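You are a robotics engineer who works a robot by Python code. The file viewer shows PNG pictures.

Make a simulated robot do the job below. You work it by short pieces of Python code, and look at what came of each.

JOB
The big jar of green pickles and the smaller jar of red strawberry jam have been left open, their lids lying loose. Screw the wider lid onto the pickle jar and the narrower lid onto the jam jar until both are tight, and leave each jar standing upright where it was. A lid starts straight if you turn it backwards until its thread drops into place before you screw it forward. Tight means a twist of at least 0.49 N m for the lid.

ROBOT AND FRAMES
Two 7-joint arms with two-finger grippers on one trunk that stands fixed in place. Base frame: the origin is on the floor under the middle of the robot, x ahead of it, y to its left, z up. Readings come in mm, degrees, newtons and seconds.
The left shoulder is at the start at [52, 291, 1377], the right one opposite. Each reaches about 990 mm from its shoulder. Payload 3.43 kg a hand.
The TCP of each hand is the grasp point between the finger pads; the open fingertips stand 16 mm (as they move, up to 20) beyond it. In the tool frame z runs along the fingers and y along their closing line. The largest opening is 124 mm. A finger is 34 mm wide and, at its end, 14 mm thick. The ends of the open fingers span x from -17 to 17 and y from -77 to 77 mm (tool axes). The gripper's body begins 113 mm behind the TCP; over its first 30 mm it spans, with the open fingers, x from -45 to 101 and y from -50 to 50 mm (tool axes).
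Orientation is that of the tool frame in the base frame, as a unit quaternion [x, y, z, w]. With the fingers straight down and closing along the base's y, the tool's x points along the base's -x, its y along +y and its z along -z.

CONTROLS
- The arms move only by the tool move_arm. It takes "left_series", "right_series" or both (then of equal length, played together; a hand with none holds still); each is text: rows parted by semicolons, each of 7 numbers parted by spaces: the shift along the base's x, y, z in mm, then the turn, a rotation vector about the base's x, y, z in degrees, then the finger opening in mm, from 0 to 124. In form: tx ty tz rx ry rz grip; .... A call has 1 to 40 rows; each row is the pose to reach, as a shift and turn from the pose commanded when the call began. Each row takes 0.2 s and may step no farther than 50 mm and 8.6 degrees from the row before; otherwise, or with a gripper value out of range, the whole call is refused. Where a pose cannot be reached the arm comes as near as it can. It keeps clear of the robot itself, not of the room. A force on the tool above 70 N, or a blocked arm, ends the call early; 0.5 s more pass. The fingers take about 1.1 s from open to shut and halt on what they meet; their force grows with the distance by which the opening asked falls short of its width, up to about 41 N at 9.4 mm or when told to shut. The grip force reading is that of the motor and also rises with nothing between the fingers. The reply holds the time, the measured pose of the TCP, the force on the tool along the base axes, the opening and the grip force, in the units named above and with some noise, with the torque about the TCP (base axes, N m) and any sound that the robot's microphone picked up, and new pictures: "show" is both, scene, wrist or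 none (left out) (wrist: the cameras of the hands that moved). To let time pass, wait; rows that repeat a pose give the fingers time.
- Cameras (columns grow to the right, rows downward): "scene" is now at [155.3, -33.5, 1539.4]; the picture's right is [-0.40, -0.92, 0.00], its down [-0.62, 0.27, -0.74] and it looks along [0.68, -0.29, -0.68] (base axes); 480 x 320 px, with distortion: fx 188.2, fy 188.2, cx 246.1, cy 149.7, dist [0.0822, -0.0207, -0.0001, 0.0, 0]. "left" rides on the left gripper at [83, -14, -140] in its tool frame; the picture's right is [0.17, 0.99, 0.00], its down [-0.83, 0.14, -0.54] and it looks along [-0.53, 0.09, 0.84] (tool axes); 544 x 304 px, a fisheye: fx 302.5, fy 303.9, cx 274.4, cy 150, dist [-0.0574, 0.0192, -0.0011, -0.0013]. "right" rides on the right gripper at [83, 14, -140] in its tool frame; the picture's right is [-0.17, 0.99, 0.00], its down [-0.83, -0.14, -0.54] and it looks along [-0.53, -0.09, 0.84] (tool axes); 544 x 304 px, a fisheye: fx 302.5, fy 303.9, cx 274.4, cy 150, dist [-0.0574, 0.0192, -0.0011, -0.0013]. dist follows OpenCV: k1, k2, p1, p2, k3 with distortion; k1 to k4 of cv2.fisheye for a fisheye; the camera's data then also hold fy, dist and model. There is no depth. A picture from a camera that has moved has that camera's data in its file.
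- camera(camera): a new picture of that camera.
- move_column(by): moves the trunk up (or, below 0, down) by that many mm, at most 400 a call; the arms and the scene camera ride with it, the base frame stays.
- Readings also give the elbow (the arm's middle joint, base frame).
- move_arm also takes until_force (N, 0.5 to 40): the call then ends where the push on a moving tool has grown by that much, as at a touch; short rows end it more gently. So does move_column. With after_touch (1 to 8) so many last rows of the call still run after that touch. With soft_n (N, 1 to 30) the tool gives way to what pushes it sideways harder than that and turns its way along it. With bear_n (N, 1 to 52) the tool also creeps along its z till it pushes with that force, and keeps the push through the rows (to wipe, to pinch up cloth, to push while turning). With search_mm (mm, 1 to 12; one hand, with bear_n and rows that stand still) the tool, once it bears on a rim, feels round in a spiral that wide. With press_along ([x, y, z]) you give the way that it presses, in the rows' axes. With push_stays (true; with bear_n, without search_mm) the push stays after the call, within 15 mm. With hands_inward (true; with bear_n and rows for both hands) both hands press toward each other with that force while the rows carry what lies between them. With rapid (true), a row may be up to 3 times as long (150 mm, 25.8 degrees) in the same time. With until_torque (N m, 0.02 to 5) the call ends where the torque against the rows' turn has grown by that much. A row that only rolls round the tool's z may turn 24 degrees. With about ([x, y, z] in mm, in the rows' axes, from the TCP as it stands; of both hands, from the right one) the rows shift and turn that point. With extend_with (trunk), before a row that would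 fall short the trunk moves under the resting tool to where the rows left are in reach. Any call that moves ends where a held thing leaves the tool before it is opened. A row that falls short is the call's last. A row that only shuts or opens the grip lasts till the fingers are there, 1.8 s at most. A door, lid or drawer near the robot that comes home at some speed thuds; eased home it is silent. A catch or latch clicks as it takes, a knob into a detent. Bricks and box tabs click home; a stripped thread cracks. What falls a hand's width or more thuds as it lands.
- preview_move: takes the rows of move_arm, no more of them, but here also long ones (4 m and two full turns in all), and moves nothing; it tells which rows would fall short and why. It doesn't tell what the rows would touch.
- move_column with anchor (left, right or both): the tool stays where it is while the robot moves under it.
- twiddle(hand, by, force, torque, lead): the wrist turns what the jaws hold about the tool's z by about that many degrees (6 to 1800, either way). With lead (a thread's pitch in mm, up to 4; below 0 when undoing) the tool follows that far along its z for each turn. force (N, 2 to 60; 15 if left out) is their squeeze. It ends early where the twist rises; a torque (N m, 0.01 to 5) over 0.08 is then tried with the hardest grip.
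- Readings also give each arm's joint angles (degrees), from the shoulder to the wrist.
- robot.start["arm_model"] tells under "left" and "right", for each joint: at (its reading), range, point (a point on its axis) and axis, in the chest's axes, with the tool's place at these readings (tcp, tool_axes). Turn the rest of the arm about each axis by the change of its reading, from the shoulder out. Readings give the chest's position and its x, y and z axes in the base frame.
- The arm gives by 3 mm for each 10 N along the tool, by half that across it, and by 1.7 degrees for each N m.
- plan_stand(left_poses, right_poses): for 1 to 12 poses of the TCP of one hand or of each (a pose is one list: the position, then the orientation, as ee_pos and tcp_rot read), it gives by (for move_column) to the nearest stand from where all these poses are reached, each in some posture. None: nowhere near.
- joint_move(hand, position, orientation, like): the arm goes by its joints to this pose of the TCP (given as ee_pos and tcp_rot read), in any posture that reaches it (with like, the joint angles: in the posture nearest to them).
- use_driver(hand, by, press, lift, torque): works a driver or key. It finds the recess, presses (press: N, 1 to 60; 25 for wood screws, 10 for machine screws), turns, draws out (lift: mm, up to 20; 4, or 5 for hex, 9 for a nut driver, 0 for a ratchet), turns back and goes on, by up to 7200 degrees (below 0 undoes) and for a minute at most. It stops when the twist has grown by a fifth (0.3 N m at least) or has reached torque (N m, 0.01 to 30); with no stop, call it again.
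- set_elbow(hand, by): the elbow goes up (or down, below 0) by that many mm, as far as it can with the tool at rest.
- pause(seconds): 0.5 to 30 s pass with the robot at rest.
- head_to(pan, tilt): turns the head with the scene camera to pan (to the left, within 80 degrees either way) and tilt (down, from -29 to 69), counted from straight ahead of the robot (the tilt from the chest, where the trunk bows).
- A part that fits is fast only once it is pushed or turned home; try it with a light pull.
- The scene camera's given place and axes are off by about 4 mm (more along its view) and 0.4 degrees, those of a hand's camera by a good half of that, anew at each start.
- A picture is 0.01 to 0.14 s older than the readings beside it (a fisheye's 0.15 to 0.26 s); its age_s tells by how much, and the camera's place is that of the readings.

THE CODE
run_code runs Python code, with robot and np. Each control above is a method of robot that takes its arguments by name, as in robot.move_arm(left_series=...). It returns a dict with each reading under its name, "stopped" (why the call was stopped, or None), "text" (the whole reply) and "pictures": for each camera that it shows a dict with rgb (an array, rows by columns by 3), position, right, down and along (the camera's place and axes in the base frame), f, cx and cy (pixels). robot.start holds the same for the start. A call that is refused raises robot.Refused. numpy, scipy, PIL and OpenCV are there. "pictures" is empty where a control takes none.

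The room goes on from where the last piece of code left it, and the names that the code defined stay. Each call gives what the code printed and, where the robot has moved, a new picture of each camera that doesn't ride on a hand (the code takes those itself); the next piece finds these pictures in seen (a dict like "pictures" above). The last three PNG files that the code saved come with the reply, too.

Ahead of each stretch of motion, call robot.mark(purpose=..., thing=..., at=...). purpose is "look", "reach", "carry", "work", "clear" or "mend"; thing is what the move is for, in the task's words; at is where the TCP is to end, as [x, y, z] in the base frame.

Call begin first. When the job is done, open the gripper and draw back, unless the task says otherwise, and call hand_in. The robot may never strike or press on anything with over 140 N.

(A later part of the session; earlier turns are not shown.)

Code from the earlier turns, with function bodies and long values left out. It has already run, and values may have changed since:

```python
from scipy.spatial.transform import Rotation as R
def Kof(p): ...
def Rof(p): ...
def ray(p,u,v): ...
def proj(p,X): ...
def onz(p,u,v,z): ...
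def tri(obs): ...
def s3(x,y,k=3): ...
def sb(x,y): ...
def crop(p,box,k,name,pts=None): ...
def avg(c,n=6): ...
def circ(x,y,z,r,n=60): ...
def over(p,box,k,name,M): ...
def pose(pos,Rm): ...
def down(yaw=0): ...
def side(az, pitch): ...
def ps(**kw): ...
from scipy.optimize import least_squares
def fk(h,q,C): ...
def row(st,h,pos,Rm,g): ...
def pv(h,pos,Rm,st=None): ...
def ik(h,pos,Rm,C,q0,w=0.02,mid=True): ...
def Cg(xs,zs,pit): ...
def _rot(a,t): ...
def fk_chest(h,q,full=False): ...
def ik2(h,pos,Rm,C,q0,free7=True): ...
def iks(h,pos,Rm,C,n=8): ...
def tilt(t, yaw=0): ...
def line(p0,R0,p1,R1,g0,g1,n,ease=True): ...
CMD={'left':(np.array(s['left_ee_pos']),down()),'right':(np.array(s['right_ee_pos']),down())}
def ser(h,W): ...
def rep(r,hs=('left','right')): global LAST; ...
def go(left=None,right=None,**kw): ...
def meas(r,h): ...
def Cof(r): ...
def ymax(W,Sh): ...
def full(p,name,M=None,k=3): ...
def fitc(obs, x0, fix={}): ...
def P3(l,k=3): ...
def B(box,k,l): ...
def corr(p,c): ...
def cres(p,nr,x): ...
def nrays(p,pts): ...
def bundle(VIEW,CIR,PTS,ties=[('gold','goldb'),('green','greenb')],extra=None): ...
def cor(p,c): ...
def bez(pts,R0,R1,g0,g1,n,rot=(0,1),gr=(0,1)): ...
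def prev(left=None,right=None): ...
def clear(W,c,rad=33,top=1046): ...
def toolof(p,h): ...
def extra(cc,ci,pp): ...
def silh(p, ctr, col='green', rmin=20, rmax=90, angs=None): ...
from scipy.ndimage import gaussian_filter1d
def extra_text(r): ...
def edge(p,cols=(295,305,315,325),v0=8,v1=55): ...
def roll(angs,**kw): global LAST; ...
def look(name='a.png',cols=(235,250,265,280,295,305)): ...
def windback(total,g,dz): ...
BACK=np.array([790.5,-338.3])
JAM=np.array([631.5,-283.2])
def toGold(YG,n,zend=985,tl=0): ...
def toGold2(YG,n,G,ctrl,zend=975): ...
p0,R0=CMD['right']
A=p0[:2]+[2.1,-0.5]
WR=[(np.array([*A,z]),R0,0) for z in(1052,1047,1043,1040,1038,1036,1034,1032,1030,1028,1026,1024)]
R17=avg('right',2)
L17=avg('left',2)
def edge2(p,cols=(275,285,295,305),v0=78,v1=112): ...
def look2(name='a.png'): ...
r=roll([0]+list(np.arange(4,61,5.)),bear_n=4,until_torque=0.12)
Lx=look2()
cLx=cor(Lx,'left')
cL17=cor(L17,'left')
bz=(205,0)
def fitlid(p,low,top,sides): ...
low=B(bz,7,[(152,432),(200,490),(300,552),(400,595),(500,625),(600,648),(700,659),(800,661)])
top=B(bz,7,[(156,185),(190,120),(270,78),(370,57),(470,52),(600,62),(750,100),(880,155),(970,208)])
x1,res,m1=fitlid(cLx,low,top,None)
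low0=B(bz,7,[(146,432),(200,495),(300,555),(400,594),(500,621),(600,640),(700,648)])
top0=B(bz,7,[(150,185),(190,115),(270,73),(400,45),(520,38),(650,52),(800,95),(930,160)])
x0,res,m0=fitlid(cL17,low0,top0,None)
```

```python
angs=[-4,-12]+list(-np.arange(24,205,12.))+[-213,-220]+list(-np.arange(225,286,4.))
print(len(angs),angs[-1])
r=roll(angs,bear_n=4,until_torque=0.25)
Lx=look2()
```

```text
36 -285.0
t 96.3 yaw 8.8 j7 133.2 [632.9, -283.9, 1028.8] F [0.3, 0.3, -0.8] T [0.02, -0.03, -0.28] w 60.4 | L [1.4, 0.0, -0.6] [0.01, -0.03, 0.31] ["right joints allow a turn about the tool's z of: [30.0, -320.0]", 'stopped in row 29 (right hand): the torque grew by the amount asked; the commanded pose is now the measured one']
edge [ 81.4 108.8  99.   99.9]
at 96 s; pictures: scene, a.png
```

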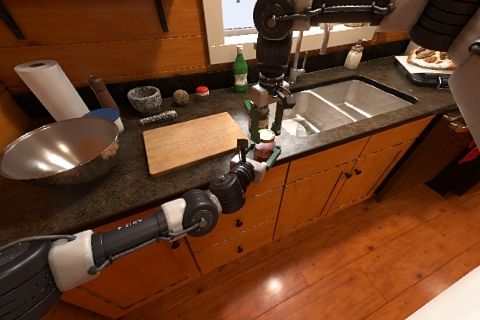

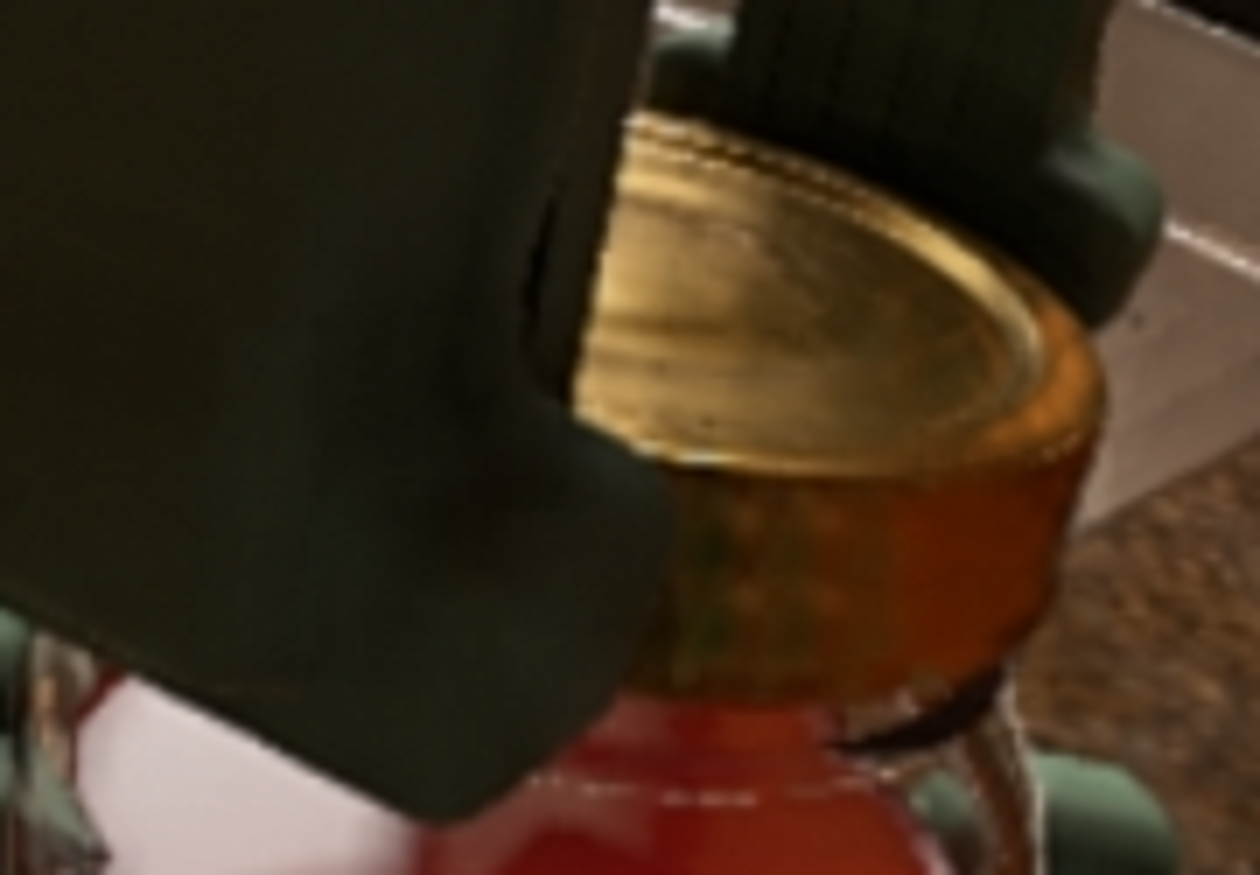

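```python
r=roll([-2,-5,-8,-11,-14,-16,-16,-16])
Lx=look2()
```

```text
t 98.0 yaw -6.2 j7 150.4 [632.6, -283.7, 1028.7] F [-1.8, 1.3, 0.2] T [0.05, 0.06, 0.69] w 60.4 | L [1.6, -0.1, 0.7] [0.03, 0.04, -0.69] ["right joints allow a turn about the tool's z of: [20.0, -330.0]"]
edge [ 96.1  98.2  99.9 101.1]
at 98 s; pictures: scene, a.png
```

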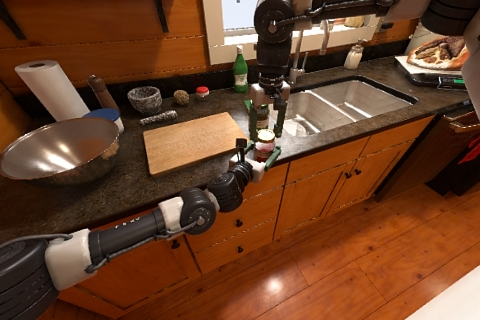

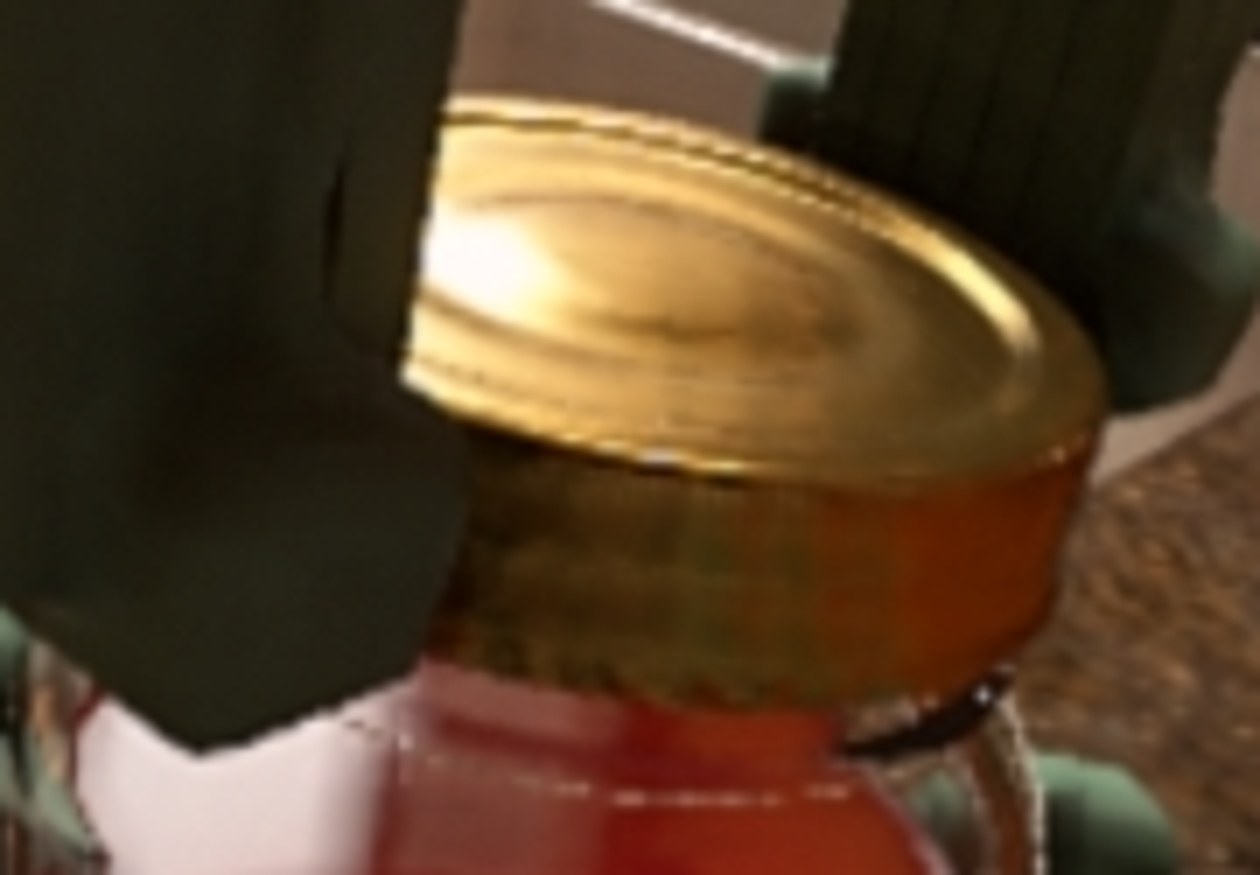

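```python
p0,R0=CMD['right']; pl,Rl=CMD['left']
endR=p0+[-55,-10,105]; endL=pl-150*Rl[:,2]+[0,0,5]
WR=bez([p0,p0+[0,0,55],p0+[-15,0,90],endR],R0,tilt(10,0),90,90,8,rot=(.3,1))
WL=bez([pl,pl-75*Rl[:,2],endL],Rl,Rl,94,94,8)
if prev(WL,WR):
    robot.mark(purpose='clear',thing='jam jar',at=list(endR))
    r=go([(pl,Rl,94)],[(p0,R0,90)])
    r=go(WL,WR); print(extra_text(r),r['left_elbow'])
    Lf=avg('left',3);Sf=avg('scene',3);Rf=avg('right',2)
    M=[circ(*JAM,921,34.5),circ(*JAM,1018,29.7),circ(*BACK,921,42.3),circ(*BACK,1047,34.8)]
    full(cor(Lf,'left'),'a.png',M);full(cor(Rf,'right'),'b.png',M);full(Sf,'c.png')
```

```text
every row is in reach
t 98.8 stopped None
left [632.9, -283.3, 962.9] z [ 0.625 -0.76  -0.178] F [-0.3, 0.4, -0.2] T [0.02, 0.0, -0.02] w 94.2 0.1 q [93.0, -1.4, -96.3, 81.9, 15.2, -32.9, -115.7]
right [632.7, -283.7, 1028.8] z [-0.006  0.    -1.   ] F [-0.4, 0.2, -0.1] T [0.03, 0.0, -0.02] w 90.0 0.0 q [148.3, 28.8, -117.8, 86.1, -77.8, 24.6, 150.8]
t 100.9 stopped None
left [536.6, -170.9, 994.0] z [ 0.626 -0.759 -0.178] F [-0.1, -0.2, 0.3] T [-0.01, -0.02, -0.01] w 94.2 0.0 q [92.0, 15.5, -100.6, 114.6, 27.2, -46.6, -128.4]
right [578.4, -295.2, 1132.9] z [ 0.175  0.001 -0.985] F [0.6, -0.2, -0.6] T [0.04, 0.01, -0.01] w 90.0 0.0 q [164.7, 37.9, -115.7, 106.4, -78.8, 23.6, 155.7]
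["right joints allow a turn about the tool's z of: [10.0, -330.0]"] [414.7, 363.4, 1046.4]
at 101 s; pictures: scene, a.png, b.png, c.png
```

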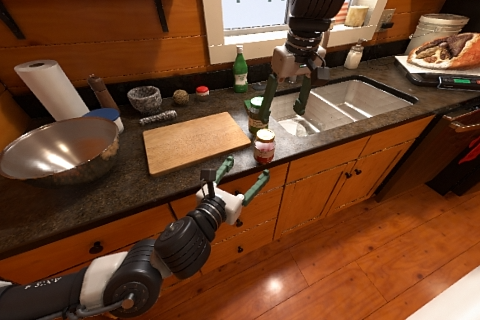

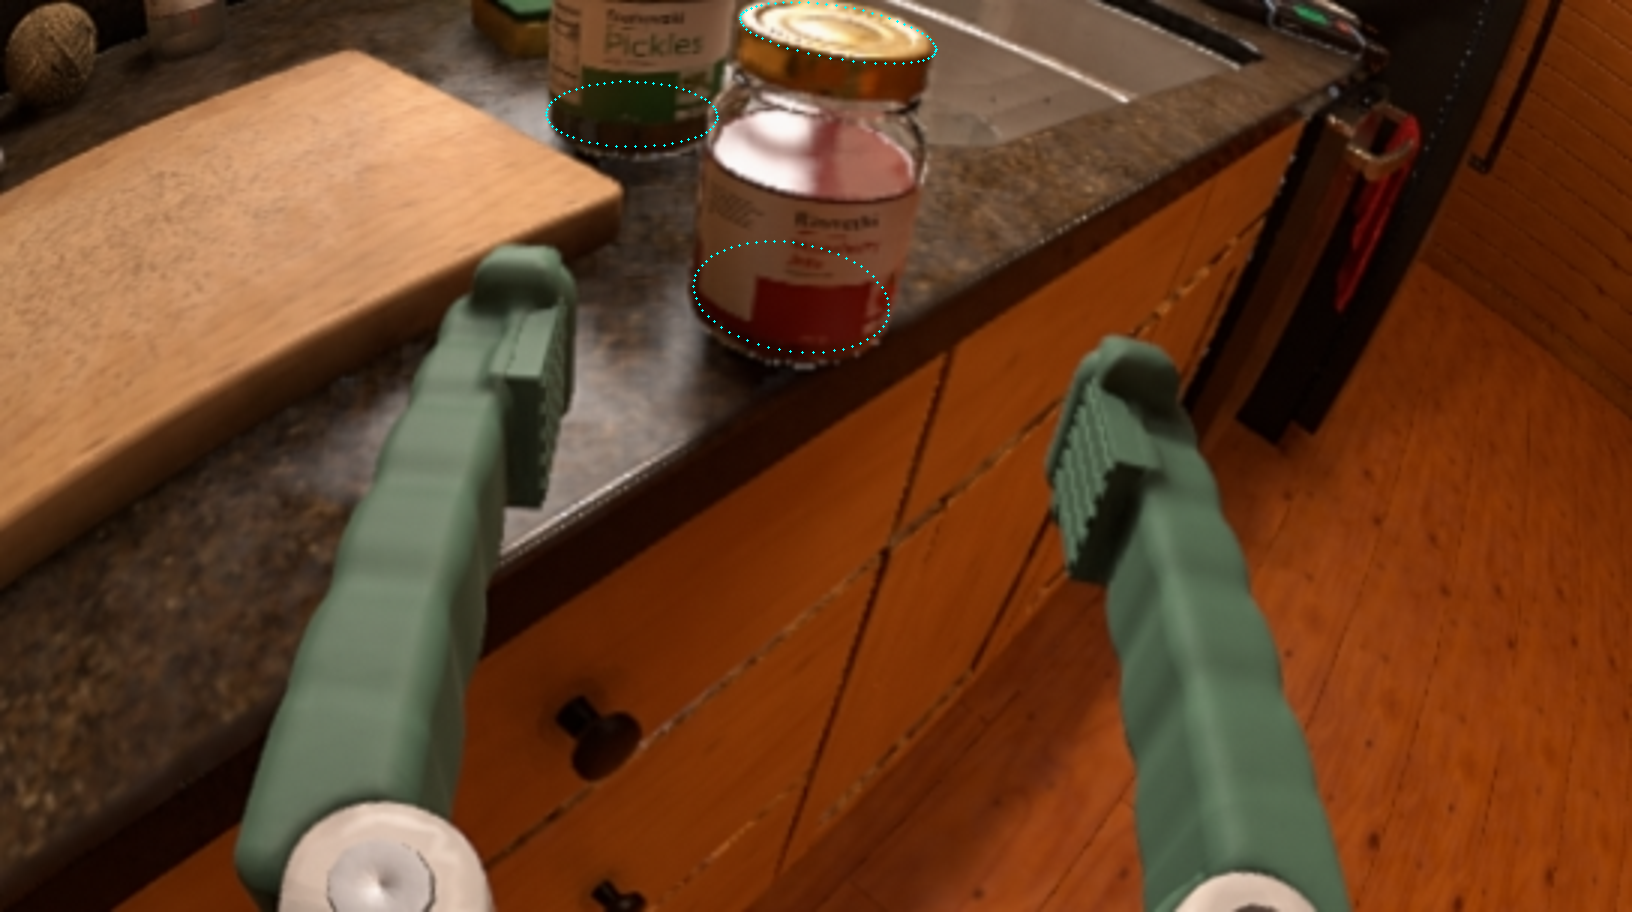

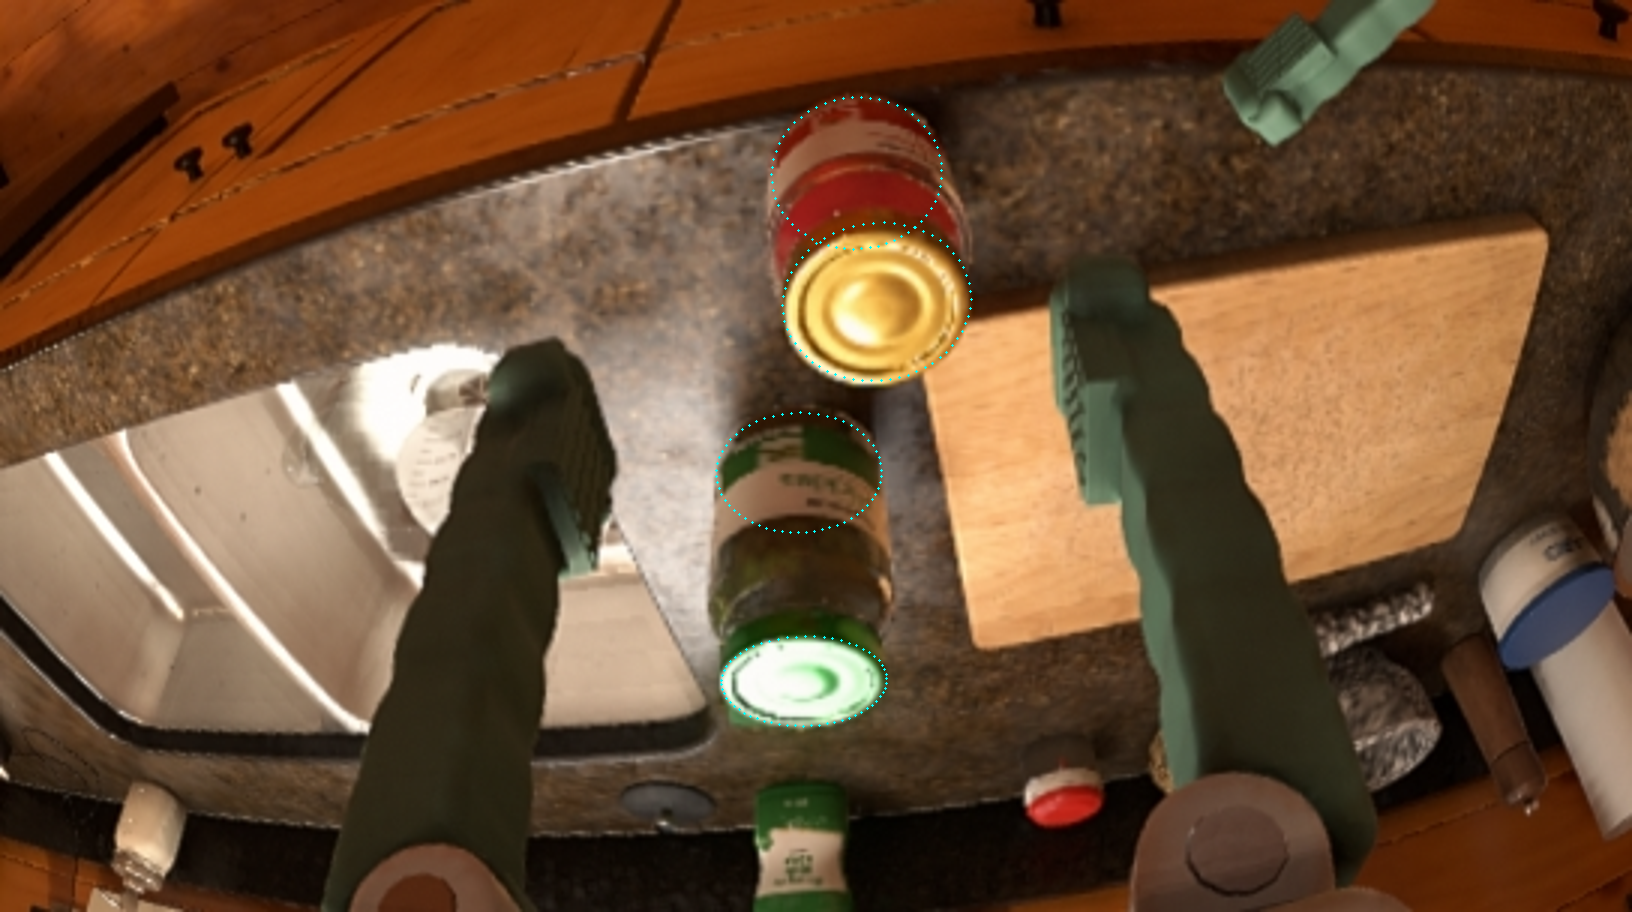

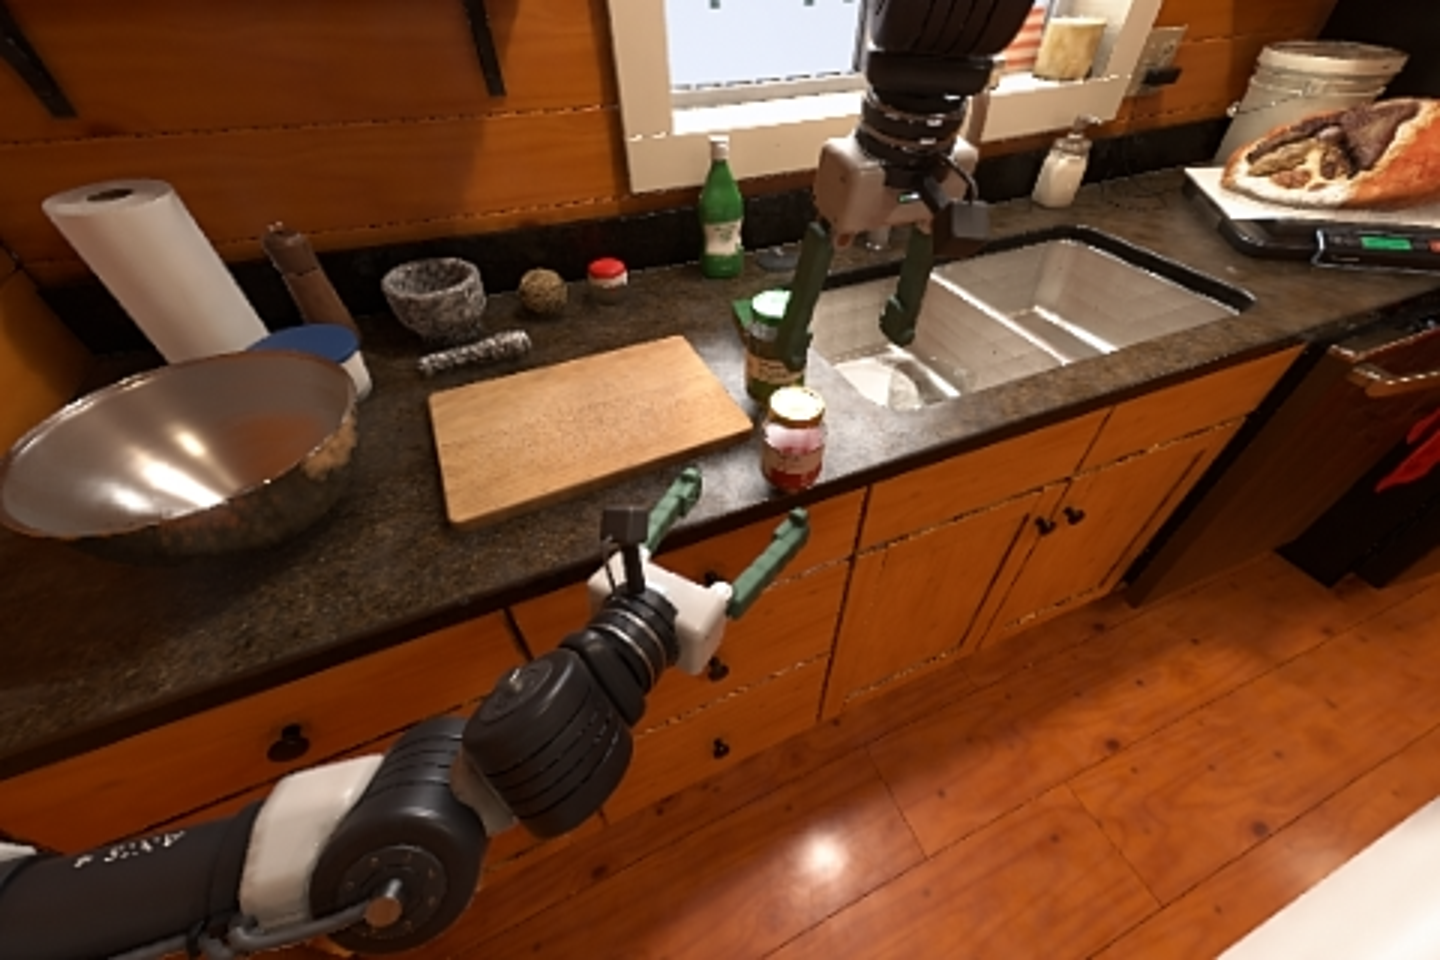

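Request:
hand_in()

```text
Handed in.
```

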